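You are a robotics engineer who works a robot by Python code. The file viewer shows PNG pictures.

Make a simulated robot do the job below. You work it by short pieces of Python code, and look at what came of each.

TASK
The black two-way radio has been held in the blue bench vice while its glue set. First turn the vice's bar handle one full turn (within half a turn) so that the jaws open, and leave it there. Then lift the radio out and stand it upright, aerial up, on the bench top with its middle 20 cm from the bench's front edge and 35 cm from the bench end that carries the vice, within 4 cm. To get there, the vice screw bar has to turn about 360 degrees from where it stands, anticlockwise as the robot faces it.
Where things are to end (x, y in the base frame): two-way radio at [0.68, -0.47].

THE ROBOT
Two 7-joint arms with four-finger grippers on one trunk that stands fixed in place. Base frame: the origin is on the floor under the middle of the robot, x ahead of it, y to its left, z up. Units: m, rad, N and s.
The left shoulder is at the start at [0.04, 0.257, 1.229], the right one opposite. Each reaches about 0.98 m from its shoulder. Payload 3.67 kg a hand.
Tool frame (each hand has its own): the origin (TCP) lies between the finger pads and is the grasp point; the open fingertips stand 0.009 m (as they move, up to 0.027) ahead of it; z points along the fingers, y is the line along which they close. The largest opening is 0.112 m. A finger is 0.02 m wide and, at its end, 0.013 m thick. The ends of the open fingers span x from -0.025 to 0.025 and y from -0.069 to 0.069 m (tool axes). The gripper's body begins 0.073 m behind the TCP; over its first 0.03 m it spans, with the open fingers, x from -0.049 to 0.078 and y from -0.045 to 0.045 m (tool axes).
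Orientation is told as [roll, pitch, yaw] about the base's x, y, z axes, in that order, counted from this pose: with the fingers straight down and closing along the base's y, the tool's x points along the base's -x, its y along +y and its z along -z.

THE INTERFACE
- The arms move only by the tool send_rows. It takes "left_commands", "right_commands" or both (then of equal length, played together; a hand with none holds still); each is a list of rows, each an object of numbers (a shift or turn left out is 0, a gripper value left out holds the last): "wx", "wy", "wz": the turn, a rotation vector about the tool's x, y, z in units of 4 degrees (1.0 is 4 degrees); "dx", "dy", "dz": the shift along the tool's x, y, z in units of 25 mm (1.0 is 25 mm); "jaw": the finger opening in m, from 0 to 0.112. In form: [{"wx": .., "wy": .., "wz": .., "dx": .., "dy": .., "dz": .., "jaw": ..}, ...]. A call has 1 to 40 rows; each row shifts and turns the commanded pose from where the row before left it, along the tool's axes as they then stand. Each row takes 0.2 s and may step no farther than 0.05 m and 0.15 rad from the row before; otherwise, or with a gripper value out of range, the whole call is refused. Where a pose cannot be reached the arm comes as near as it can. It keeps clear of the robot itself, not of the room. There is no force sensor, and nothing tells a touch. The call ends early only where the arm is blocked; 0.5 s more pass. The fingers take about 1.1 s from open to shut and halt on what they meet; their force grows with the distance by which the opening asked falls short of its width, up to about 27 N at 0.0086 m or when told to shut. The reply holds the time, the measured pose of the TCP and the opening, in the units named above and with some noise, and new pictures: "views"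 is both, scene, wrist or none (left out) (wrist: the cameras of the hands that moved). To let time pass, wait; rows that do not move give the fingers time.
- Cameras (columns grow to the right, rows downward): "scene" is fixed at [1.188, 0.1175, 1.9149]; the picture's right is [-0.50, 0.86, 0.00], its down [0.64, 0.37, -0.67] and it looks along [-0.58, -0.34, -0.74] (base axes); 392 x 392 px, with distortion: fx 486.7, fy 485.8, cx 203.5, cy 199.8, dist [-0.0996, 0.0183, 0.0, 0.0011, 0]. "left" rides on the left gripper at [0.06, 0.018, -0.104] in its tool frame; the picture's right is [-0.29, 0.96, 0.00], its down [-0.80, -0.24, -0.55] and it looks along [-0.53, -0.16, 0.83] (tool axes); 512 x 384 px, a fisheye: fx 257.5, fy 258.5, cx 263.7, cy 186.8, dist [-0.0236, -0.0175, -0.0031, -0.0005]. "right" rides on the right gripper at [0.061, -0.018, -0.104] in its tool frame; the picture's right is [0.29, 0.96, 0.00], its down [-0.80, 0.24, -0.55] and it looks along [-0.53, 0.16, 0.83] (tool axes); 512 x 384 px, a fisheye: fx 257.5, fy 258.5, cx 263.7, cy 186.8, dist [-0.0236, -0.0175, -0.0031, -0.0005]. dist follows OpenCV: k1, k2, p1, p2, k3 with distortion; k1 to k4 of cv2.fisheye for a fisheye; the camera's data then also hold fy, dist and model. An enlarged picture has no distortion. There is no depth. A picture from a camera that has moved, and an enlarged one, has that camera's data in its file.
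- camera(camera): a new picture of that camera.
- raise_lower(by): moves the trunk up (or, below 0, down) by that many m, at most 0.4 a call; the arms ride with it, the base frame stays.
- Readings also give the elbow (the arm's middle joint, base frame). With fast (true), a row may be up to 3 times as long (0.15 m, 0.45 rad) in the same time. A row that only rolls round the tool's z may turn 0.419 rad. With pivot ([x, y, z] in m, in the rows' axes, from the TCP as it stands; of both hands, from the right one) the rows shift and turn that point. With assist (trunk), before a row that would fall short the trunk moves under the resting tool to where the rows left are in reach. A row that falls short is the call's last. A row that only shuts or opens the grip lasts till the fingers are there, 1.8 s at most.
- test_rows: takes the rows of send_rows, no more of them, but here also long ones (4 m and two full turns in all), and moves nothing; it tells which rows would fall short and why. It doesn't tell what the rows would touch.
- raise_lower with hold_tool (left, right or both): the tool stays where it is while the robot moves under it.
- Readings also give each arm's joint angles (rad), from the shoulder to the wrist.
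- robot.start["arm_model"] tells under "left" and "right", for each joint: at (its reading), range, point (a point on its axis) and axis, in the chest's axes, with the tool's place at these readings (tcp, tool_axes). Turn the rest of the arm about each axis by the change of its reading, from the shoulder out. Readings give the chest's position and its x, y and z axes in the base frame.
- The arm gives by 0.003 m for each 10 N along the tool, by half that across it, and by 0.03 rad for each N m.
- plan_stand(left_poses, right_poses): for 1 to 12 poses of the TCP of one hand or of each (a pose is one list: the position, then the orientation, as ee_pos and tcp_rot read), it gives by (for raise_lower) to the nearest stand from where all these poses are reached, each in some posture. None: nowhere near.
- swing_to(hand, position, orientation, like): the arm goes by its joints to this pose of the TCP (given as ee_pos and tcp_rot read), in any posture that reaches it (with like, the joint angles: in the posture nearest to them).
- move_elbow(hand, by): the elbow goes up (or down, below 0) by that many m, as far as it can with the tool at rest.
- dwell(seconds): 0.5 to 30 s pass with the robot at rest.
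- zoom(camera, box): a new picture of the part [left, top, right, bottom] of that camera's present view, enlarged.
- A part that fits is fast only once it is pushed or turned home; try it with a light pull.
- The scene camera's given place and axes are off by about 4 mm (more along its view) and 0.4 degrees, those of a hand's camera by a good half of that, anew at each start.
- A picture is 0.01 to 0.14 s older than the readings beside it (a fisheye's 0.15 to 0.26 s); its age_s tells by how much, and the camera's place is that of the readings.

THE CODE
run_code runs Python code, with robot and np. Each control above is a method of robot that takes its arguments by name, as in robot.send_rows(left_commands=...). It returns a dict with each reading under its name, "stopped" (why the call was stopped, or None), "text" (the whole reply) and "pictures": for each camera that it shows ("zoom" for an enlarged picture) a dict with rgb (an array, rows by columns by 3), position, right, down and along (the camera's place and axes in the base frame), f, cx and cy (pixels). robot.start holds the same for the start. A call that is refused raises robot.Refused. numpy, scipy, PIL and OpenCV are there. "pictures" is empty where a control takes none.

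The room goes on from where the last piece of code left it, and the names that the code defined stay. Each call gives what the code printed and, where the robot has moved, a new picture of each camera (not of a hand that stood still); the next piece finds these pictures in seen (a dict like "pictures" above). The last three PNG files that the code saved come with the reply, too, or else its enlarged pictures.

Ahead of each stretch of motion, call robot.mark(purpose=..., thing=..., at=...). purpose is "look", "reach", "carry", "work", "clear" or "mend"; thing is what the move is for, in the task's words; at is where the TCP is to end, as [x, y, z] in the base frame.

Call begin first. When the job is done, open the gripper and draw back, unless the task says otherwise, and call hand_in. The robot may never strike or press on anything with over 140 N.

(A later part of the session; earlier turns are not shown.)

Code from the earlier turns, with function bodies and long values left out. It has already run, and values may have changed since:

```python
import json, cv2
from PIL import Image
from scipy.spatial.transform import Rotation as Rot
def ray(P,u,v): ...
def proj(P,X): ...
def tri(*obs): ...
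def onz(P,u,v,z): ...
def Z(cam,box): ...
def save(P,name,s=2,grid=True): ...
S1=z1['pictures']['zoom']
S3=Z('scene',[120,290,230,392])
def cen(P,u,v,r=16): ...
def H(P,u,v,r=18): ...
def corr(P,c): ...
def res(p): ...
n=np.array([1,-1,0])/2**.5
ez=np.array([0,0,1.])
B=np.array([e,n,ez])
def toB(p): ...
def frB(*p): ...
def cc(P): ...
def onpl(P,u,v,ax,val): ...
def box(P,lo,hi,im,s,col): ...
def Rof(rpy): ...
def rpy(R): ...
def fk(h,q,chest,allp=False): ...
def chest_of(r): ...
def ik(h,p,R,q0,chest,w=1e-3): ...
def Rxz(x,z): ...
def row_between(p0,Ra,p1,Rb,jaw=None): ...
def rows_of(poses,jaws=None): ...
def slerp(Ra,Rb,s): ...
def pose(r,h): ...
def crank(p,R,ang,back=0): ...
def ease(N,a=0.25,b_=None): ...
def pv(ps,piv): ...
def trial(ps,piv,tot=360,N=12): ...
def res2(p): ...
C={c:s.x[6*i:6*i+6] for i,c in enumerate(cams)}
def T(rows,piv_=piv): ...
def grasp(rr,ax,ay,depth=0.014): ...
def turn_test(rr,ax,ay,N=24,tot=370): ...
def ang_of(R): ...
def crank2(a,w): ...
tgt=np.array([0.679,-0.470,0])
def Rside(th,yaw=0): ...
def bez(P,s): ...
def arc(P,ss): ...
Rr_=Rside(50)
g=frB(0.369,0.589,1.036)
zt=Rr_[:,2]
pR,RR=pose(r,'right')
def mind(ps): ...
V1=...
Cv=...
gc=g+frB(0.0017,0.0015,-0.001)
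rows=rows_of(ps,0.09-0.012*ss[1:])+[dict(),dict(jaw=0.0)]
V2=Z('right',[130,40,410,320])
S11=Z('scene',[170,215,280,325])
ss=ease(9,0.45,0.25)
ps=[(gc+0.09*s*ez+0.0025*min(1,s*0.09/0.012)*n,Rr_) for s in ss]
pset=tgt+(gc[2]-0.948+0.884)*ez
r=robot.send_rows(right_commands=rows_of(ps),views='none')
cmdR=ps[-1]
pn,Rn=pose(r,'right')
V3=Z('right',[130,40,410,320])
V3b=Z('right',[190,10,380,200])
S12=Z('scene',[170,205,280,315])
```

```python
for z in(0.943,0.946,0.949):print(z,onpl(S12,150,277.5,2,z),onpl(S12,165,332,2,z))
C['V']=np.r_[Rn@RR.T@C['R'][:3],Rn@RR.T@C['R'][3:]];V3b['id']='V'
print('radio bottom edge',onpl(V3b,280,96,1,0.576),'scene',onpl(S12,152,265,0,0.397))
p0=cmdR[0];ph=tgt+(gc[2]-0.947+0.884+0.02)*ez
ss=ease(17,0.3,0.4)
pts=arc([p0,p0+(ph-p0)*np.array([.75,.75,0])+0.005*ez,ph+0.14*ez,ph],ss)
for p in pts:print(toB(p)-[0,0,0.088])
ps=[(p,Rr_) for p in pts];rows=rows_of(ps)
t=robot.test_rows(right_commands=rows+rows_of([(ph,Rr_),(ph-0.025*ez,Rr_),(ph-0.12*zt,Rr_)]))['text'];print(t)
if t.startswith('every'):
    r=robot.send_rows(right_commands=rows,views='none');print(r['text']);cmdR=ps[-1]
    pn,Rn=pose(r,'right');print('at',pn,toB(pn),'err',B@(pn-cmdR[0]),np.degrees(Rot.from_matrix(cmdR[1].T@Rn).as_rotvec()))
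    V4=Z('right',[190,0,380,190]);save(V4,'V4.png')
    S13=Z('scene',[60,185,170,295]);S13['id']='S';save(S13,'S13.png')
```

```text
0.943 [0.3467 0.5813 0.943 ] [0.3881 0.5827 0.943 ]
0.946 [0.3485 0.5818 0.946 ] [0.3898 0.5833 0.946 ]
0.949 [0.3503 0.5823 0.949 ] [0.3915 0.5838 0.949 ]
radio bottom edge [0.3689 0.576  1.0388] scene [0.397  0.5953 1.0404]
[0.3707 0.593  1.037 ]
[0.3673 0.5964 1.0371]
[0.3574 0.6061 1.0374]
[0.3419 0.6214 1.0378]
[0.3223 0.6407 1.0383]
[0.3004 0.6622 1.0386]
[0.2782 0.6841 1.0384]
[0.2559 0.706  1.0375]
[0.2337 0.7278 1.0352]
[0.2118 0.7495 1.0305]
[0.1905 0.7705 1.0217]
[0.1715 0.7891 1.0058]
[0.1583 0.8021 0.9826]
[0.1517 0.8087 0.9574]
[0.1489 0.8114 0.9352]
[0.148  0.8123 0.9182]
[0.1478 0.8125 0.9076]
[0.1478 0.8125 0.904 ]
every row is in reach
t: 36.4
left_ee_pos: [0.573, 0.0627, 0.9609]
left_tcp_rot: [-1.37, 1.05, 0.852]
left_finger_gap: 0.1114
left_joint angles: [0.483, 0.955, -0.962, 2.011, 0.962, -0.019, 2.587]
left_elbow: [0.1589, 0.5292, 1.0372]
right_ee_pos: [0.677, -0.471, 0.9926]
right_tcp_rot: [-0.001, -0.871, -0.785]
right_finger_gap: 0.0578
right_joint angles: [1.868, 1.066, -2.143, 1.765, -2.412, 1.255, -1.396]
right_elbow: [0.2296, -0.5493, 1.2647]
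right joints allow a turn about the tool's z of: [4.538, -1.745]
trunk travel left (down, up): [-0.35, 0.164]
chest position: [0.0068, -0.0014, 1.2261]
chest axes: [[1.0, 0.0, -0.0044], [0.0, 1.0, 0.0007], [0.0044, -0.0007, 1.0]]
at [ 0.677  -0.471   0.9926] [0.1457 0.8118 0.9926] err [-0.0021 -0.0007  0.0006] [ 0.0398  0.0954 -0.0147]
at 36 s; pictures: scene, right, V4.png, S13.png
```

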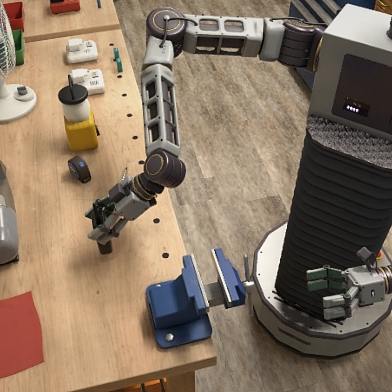

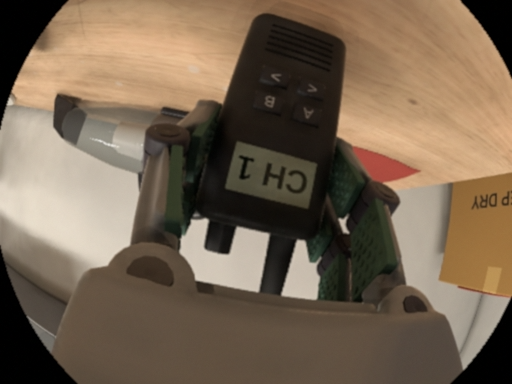

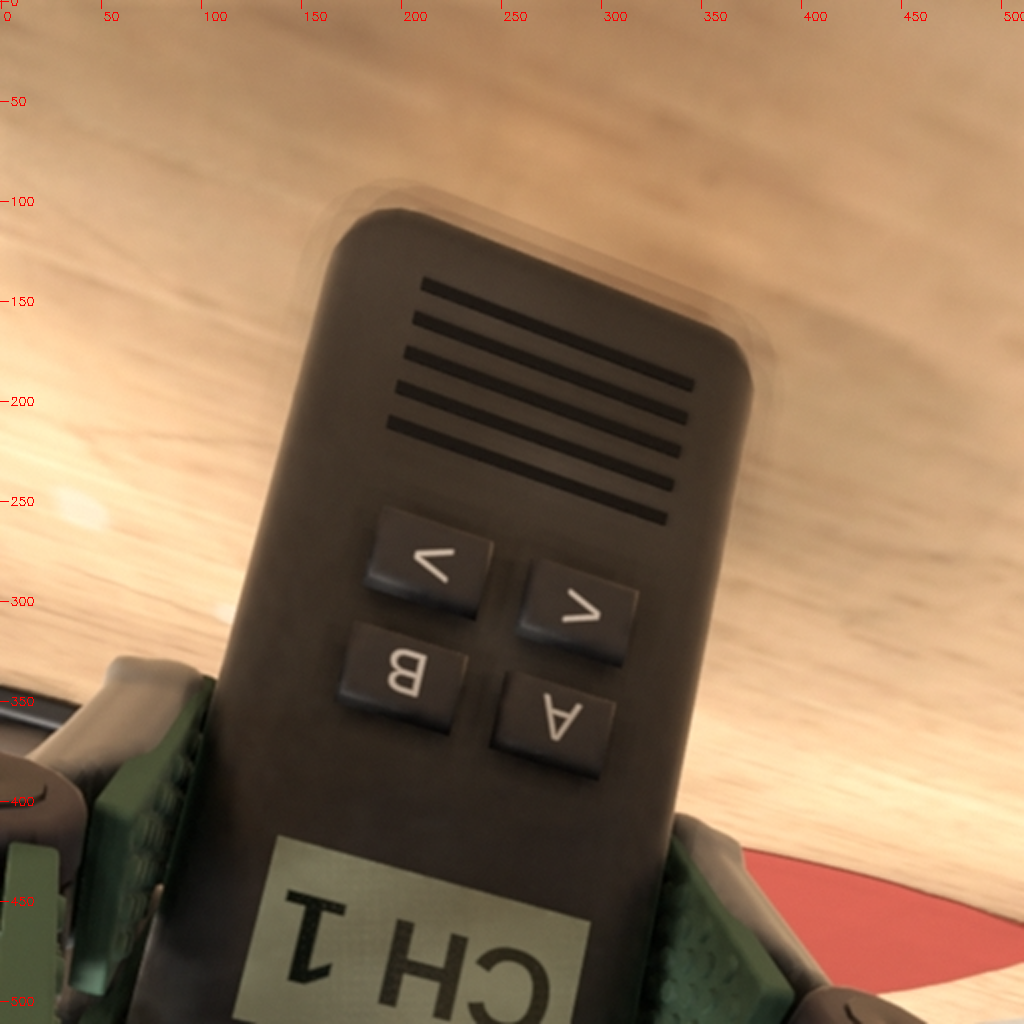

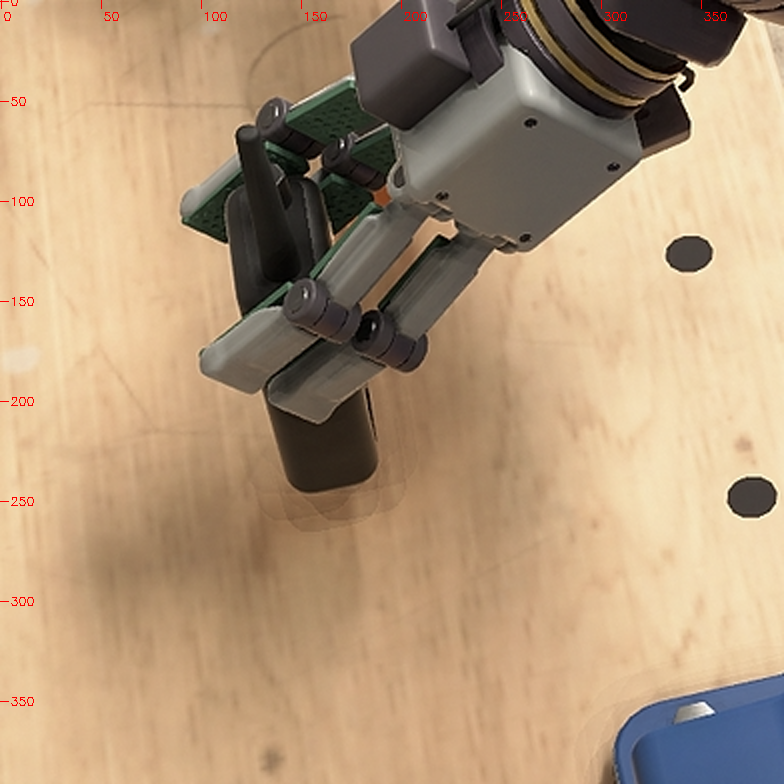

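```python
ss=ease(6,0.25,0.7)
ps=[(cmdR[0]-0.022*s*ez,Rr_) for s in ss]
robot.mark(purpose='carry',thing="the two-way radio",at=[float(x) for x in ps[-1][0]])
r=robot.send_rows(right_commands=rows_of(ps),views='none');print(r['text']);cmdR=ps[-1]
pn,Rn=pose(r,'right');print('at',pn,toB(pn),'err',B@(pn-cmdR[0]),np.degrees(Rot.from_matrix(cmdR[1].T@Rn).as_rotvec()))
V5=Z('right',[190,0,380,190]);save(V5,'V5.png')
S14=Z('scene',[75,210,140,275]);S14['id']='S';save(S14,'S14.png')
```

```text
t: 38.1
left_ee_pos: [0.5727, 0.0628, 0.9609]
left_tcp_rot: [-1.37, 1.05, 0.852]
left_finger_gap: 0.1114
left_joint angles: [0.489, 0.953, -0.977, 2.0, 0.962, -0.005, 2.585]
left_elbow: [0.1628, 0.526, 1.0418]
right_ee_pos: [0.6777, -0.4695, 0.9725]
right_tcp_rot: [-0.003, -0.875, -0.787]
right_finger_gap: 0.0578
right_joint angles: [1.819, 1.047, -2.15, 1.744, -2.447, 1.23, -1.353]
right_elbow: [0.2374, -0.5511, 1.2617]
right joints allow a turn about the tool's z of: [4.538, -1.745]
trunk travel left (down, up): [-0.35, 0.164]
chest position: [0.0047, 0.0001, 1.2313]
chest axes: [[1.0, -0.0001, -0.0039], [0.0001, 1.0, 0.0005], [0.0039, -0.0005, 1.0]]
at [ 0.6777 -0.4695  0.9725] [0.1472 0.8112 0.9725] err [-0.0006 -0.0013  0.0025] [ 0.2423 -0.1337  0.0591]
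at 38 s; pictures: scene, right, V5.png, S14.png
```

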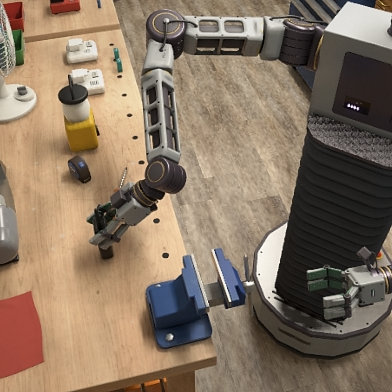

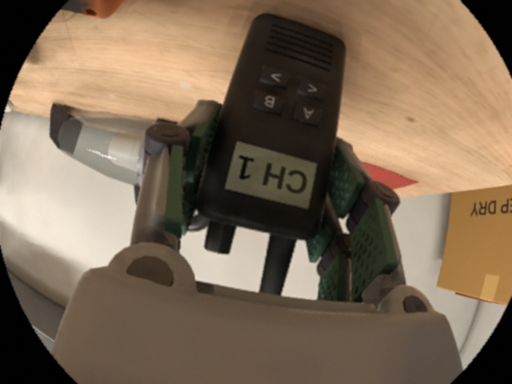

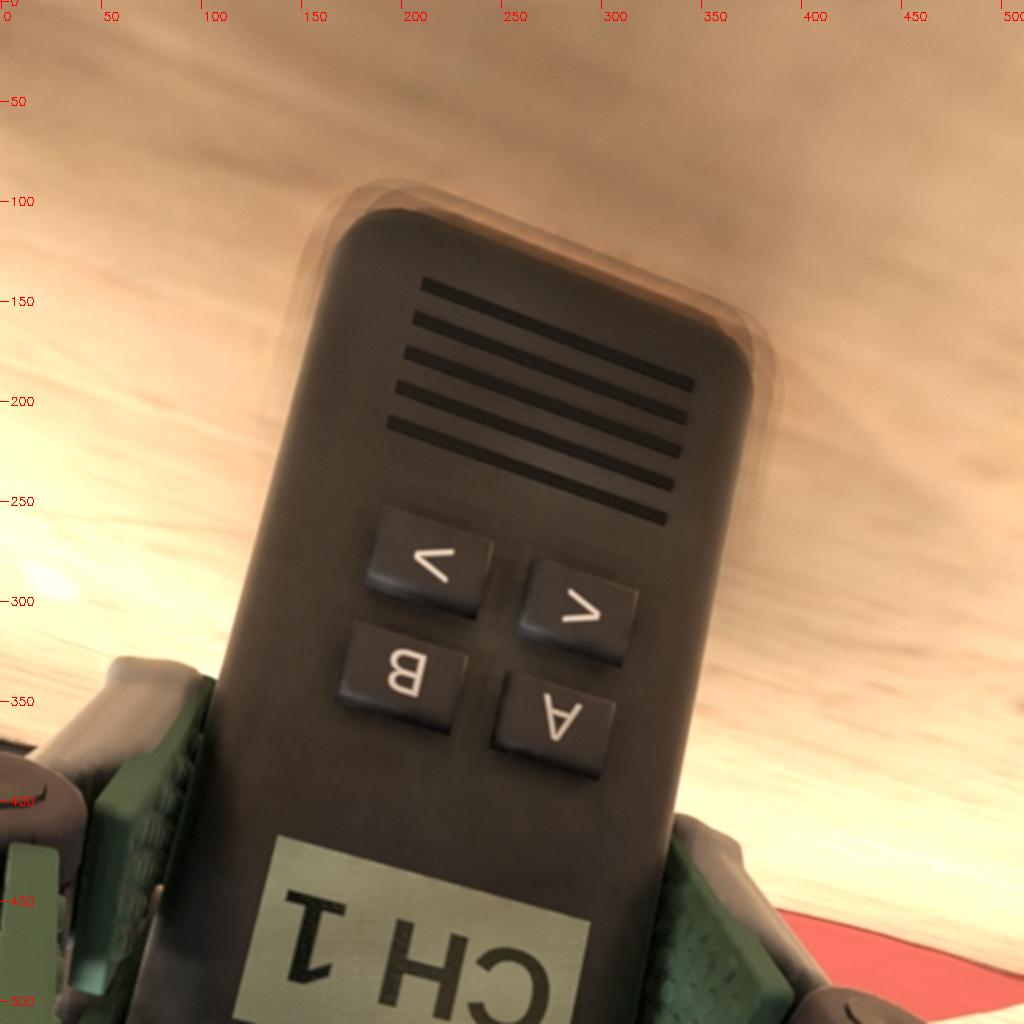

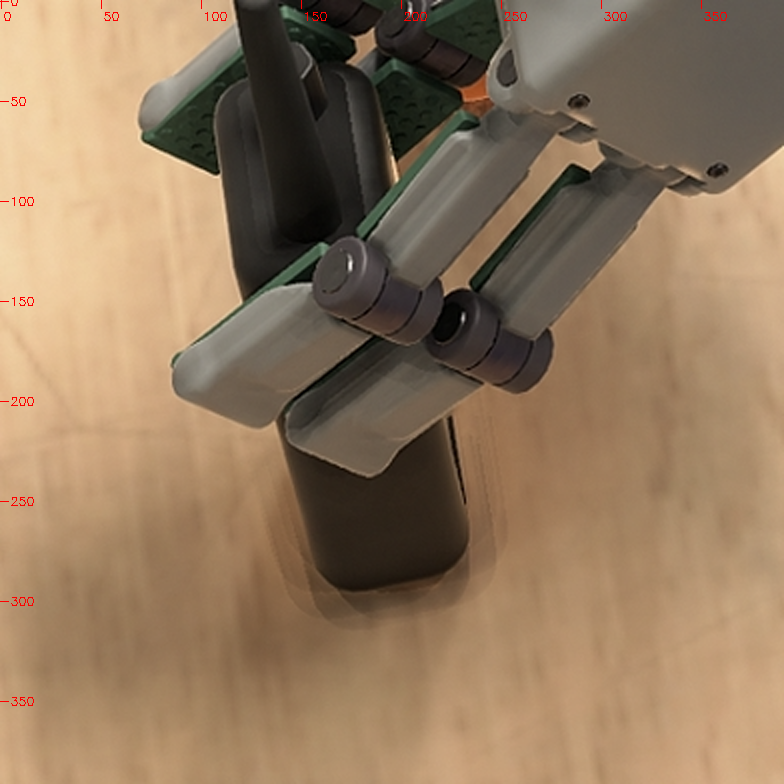

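```python
for P in(V3,V3b,V4,V5):P['id']='V'
Vf=seen['right'];Vf['id']='V'
print('white spot',tri((cc(V4),41,253),(cc(V5),24,289)),tri((cc(V4),41,253),(cc(V5),24,289),(cc(S13),9,178)))
print('dark spot',tri((cc(V3b),68,167),(cc(Vf),410,119.5)),tri((cc(V3b),68,167),(cc(S13),136,380)),tri((cc(Vf),410,119.5),(cc(S13),136,380)))
print('bottom edge',[onpl(V5,280,131,1,nn) for nn in(0.793,0.796,0.799)])
print('scene bottom',onpl(S14,195,292,0,0.1472+0.026),onpl(S14,195,292,2,0.8832))
```

```text
white spot (array([ 0.6941, -0.5932,  0.8871]), [0.0014, 0.0014]) (array([ 0.6984, -0.602 ,  0.883 ]), [0.0024, 0.0009, 0.0022])
dark spot (array([ 0.7918, -0.4134,  0.8798]), [0.0003, 0.0003]) (array([ 0.788 , -0.4091,  0.8842]), [0.0012, 0.0012]) (array([ 0.7865, -0.4123,  0.8824]), [0.001, 0.001])
bottom edge [array([0.1452, 0.793 , 0.888 ]), array([0.1457, 0.796 , 0.8849]), array([0.1462, 0.799 , 0.8818])]
scene bottom [0.1732 0.8118 0.8839] [0.1727 0.8118 0.8832]
at 38 s; pictures: none, as the robot has not moved
```

```python
p0=cmdR[0];p1=p0-0.15*zt
ss=ease(9,0.45,0.35)
ps=[(p0+(p1-p0)*s,Rr_) for s in ss]
rows=[dict(jaw=0.085)]+rows_of(ps,0.085+0.027*np.minimum(1,ss[1:]*2))
t=robot.test_rows(right_commands=rows)['text'];print(t)
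if t.startswith('every'):
    robot.mark(purpose='clear',thing="the two-way radio",at=[float(x) for x in p1])
    r=robot.send_rows(right_commands=rows,views='none');print(r['text']);cmdR=ps[-1]
    V6=Z('right',[170,70,370,270]);V6['id']='V';save(V6,'V6.png')
    S15=Z('scene',[60,190,150,280]);S15['id']='S';save(S15,'S15.png')
    S16=Z('scene',[140,230,270,360]);S16['id']='S';save(S16,'S16.png')
```

```text
every row is in reach
t: 40.8
left_ee_pos: [0.573, 0.0629, 0.9609]
left_tcp_rot: [-1.37, 1.05, 0.852]
left_finger_gap: 0.1114
left_joint angles: [0.487, 0.955, -0.965, 2.007, 0.963, -0.016, 2.587]
left_elbow: [0.1609, 0.5263, 1.0376]
right_ee_pos: [0.5964, -0.3881, 1.0685]
right_tcp_rot: [-0.001, -0.871, -0.783]
right_finger_gap: 0.1123
right_joint angles: [2.021, 1.119, -2.103, 2.1, -2.33, 1.541, -1.33]
right_elbow: [0.2054, -0.5597, 1.2873]
right joints allow a turn about the tool's z of: [4.538, -1.745]
trunk travel left (down, up): [-0.35, 0.164]
chest position: [0.0052, -0.0007, 1.2253]
chest axes: [[1.0, 0.0, -0.004], [0.0, 1.0, 0.0004], [0.004, -0.0004, 1.0]]
at 41 s; pictures: scene, right, V6.png, S15.png, S16.png
```

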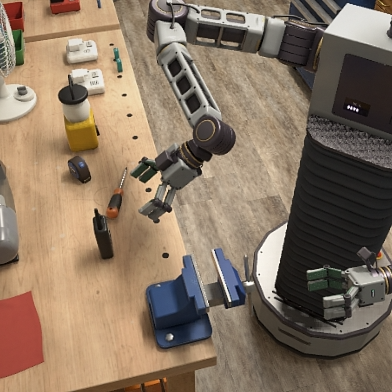

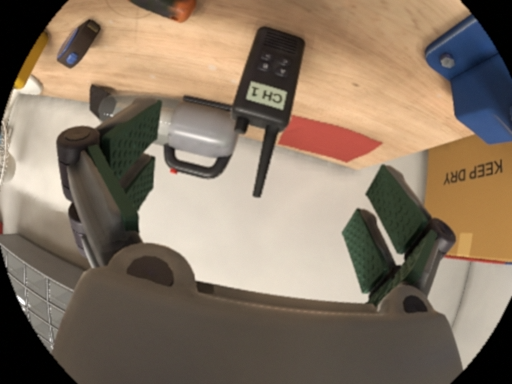

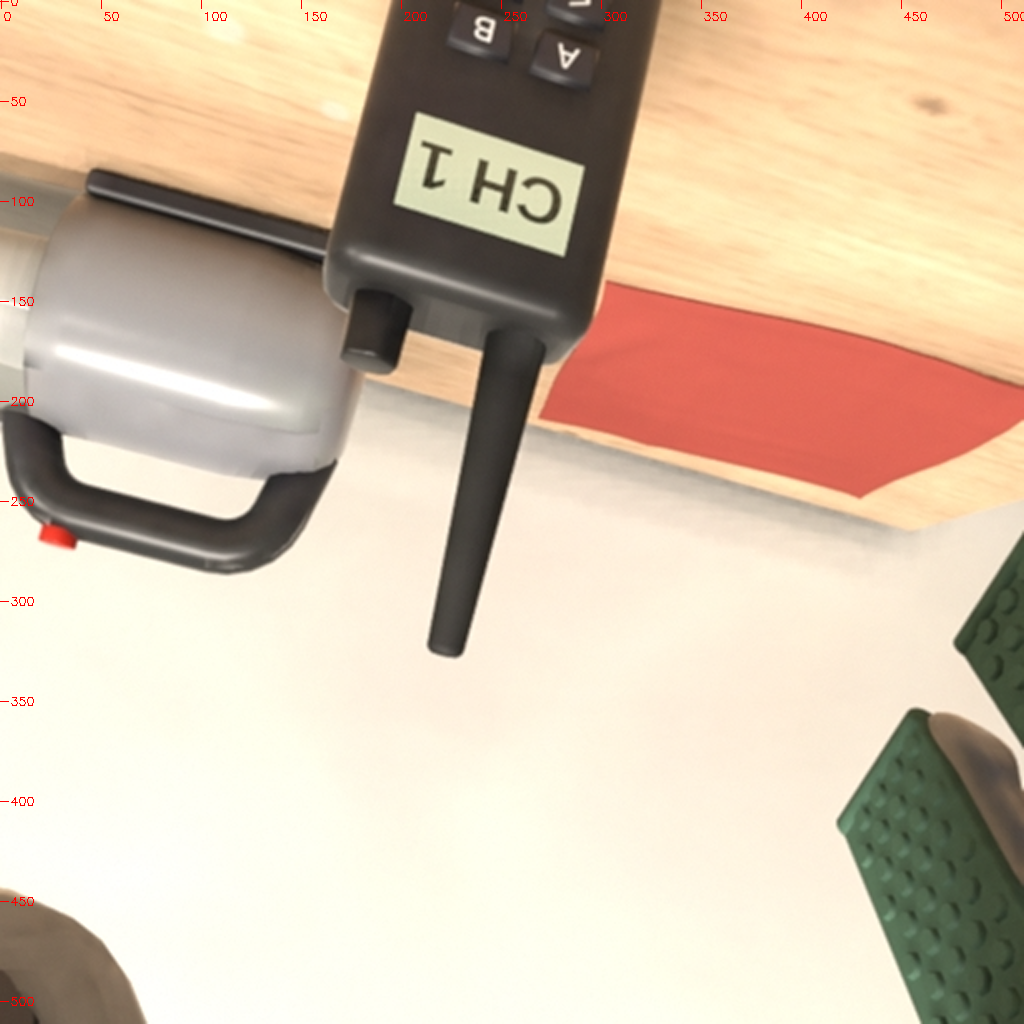

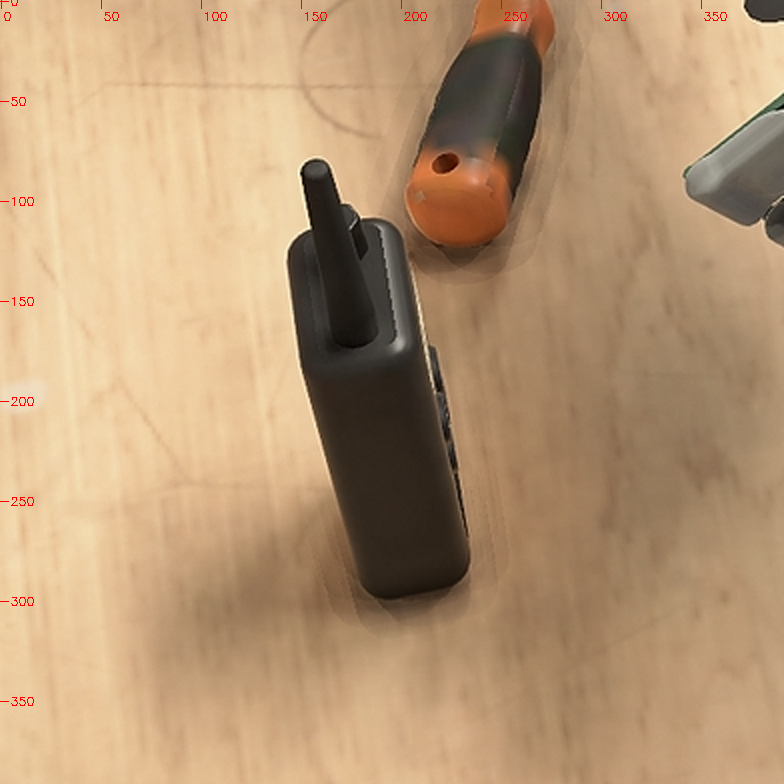

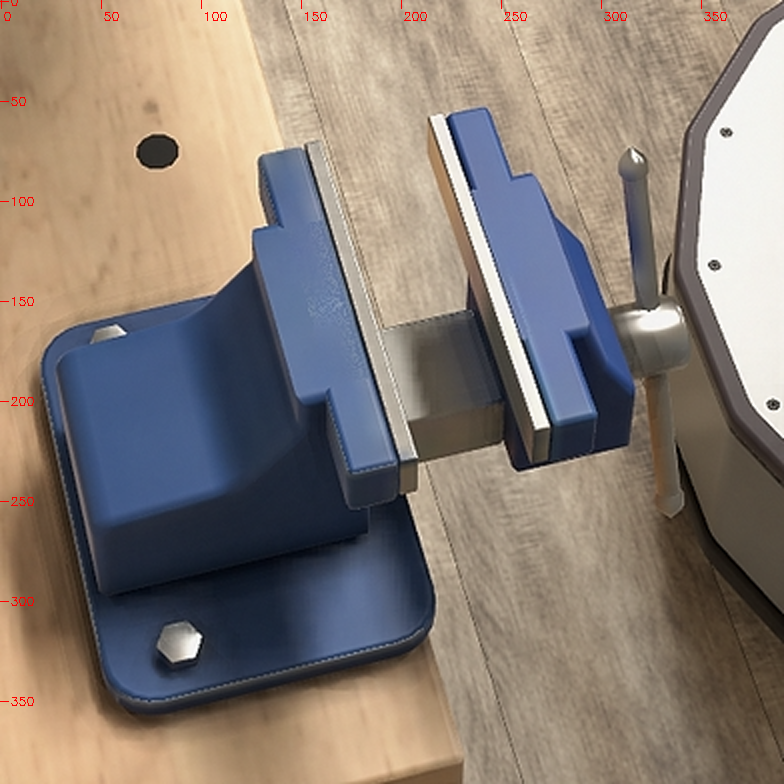

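```python
foot=onpl(S15,208,296,2,0.8832)-[0.026,0,0]
print('radio centre',frB(*foot),'from front edge',foot[1]-onpl(S3,345,249,2,0.8832)[1],'from end',onpl(S3,345,249,2,0.8832)[0]-foot[0])
a,er=tri((cc(S15),157.5,85),(cc(V6),222.5,324));print('aerial top',toB(a),er)
u_=onpl(S16,316,82,1,0.4983);l_=onpl(S16,334,250,1,0.4983);print('bar lean',np.degrees(np.arctan2(l_[0]-u_[0],u_[2]-l_[2])))
print('jaw moved',onpl(S16,267,214,2,1.0066)-onpl(S1,259,216.5,2,1.0066))
a0=robot.start['pictures']['scene']['rgb'];a1=seen['scene']['rgb']
Image.fromarray(cv2.resize(np.hstack([a0,a1]),None,fx=1.6,fy=1.6,interpolation=cv2.INTER_CUBIC)).save('cmp.png')
```

```text
radio centre [ 0.6766 -0.4701  0.8832] from front edge 0.19985293391164993 from end 0.351136742846906
aerial top [0.1623 0.8096 1.064 ] [0.0011, 0.0011]
bar lean 29.495787466390595
jaw moved [-0.0005 -0.006   0.    ]
at 41 s; pictures: cmp.png
```

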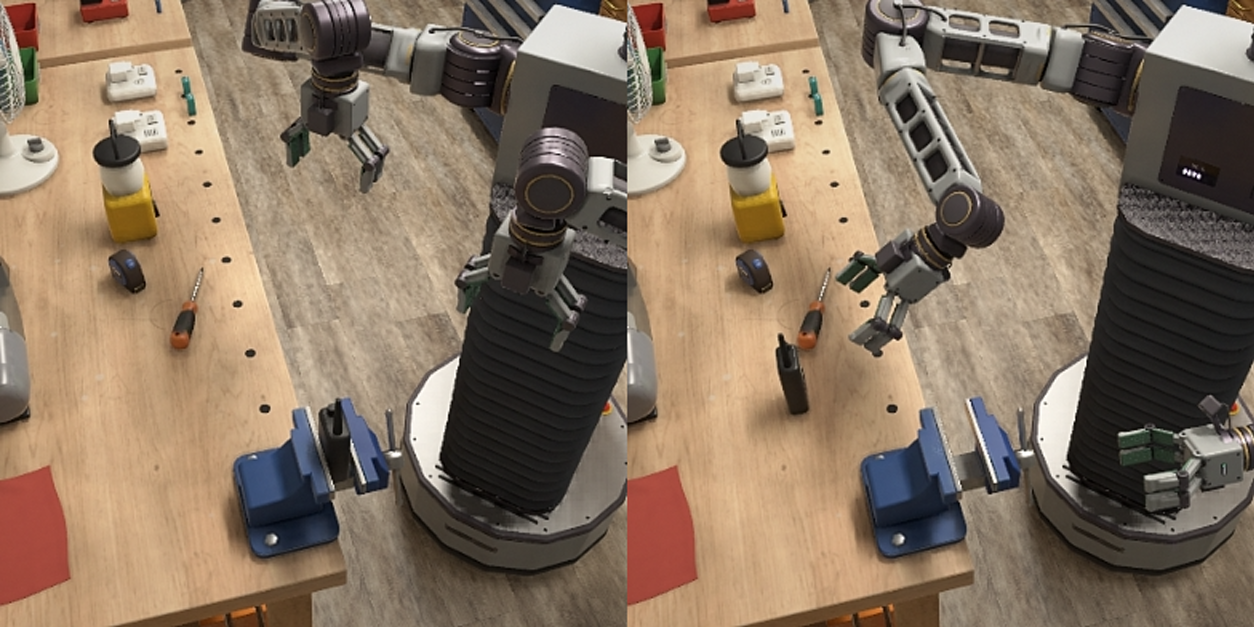

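Request:
hand_in()

```text
Handed in.
```

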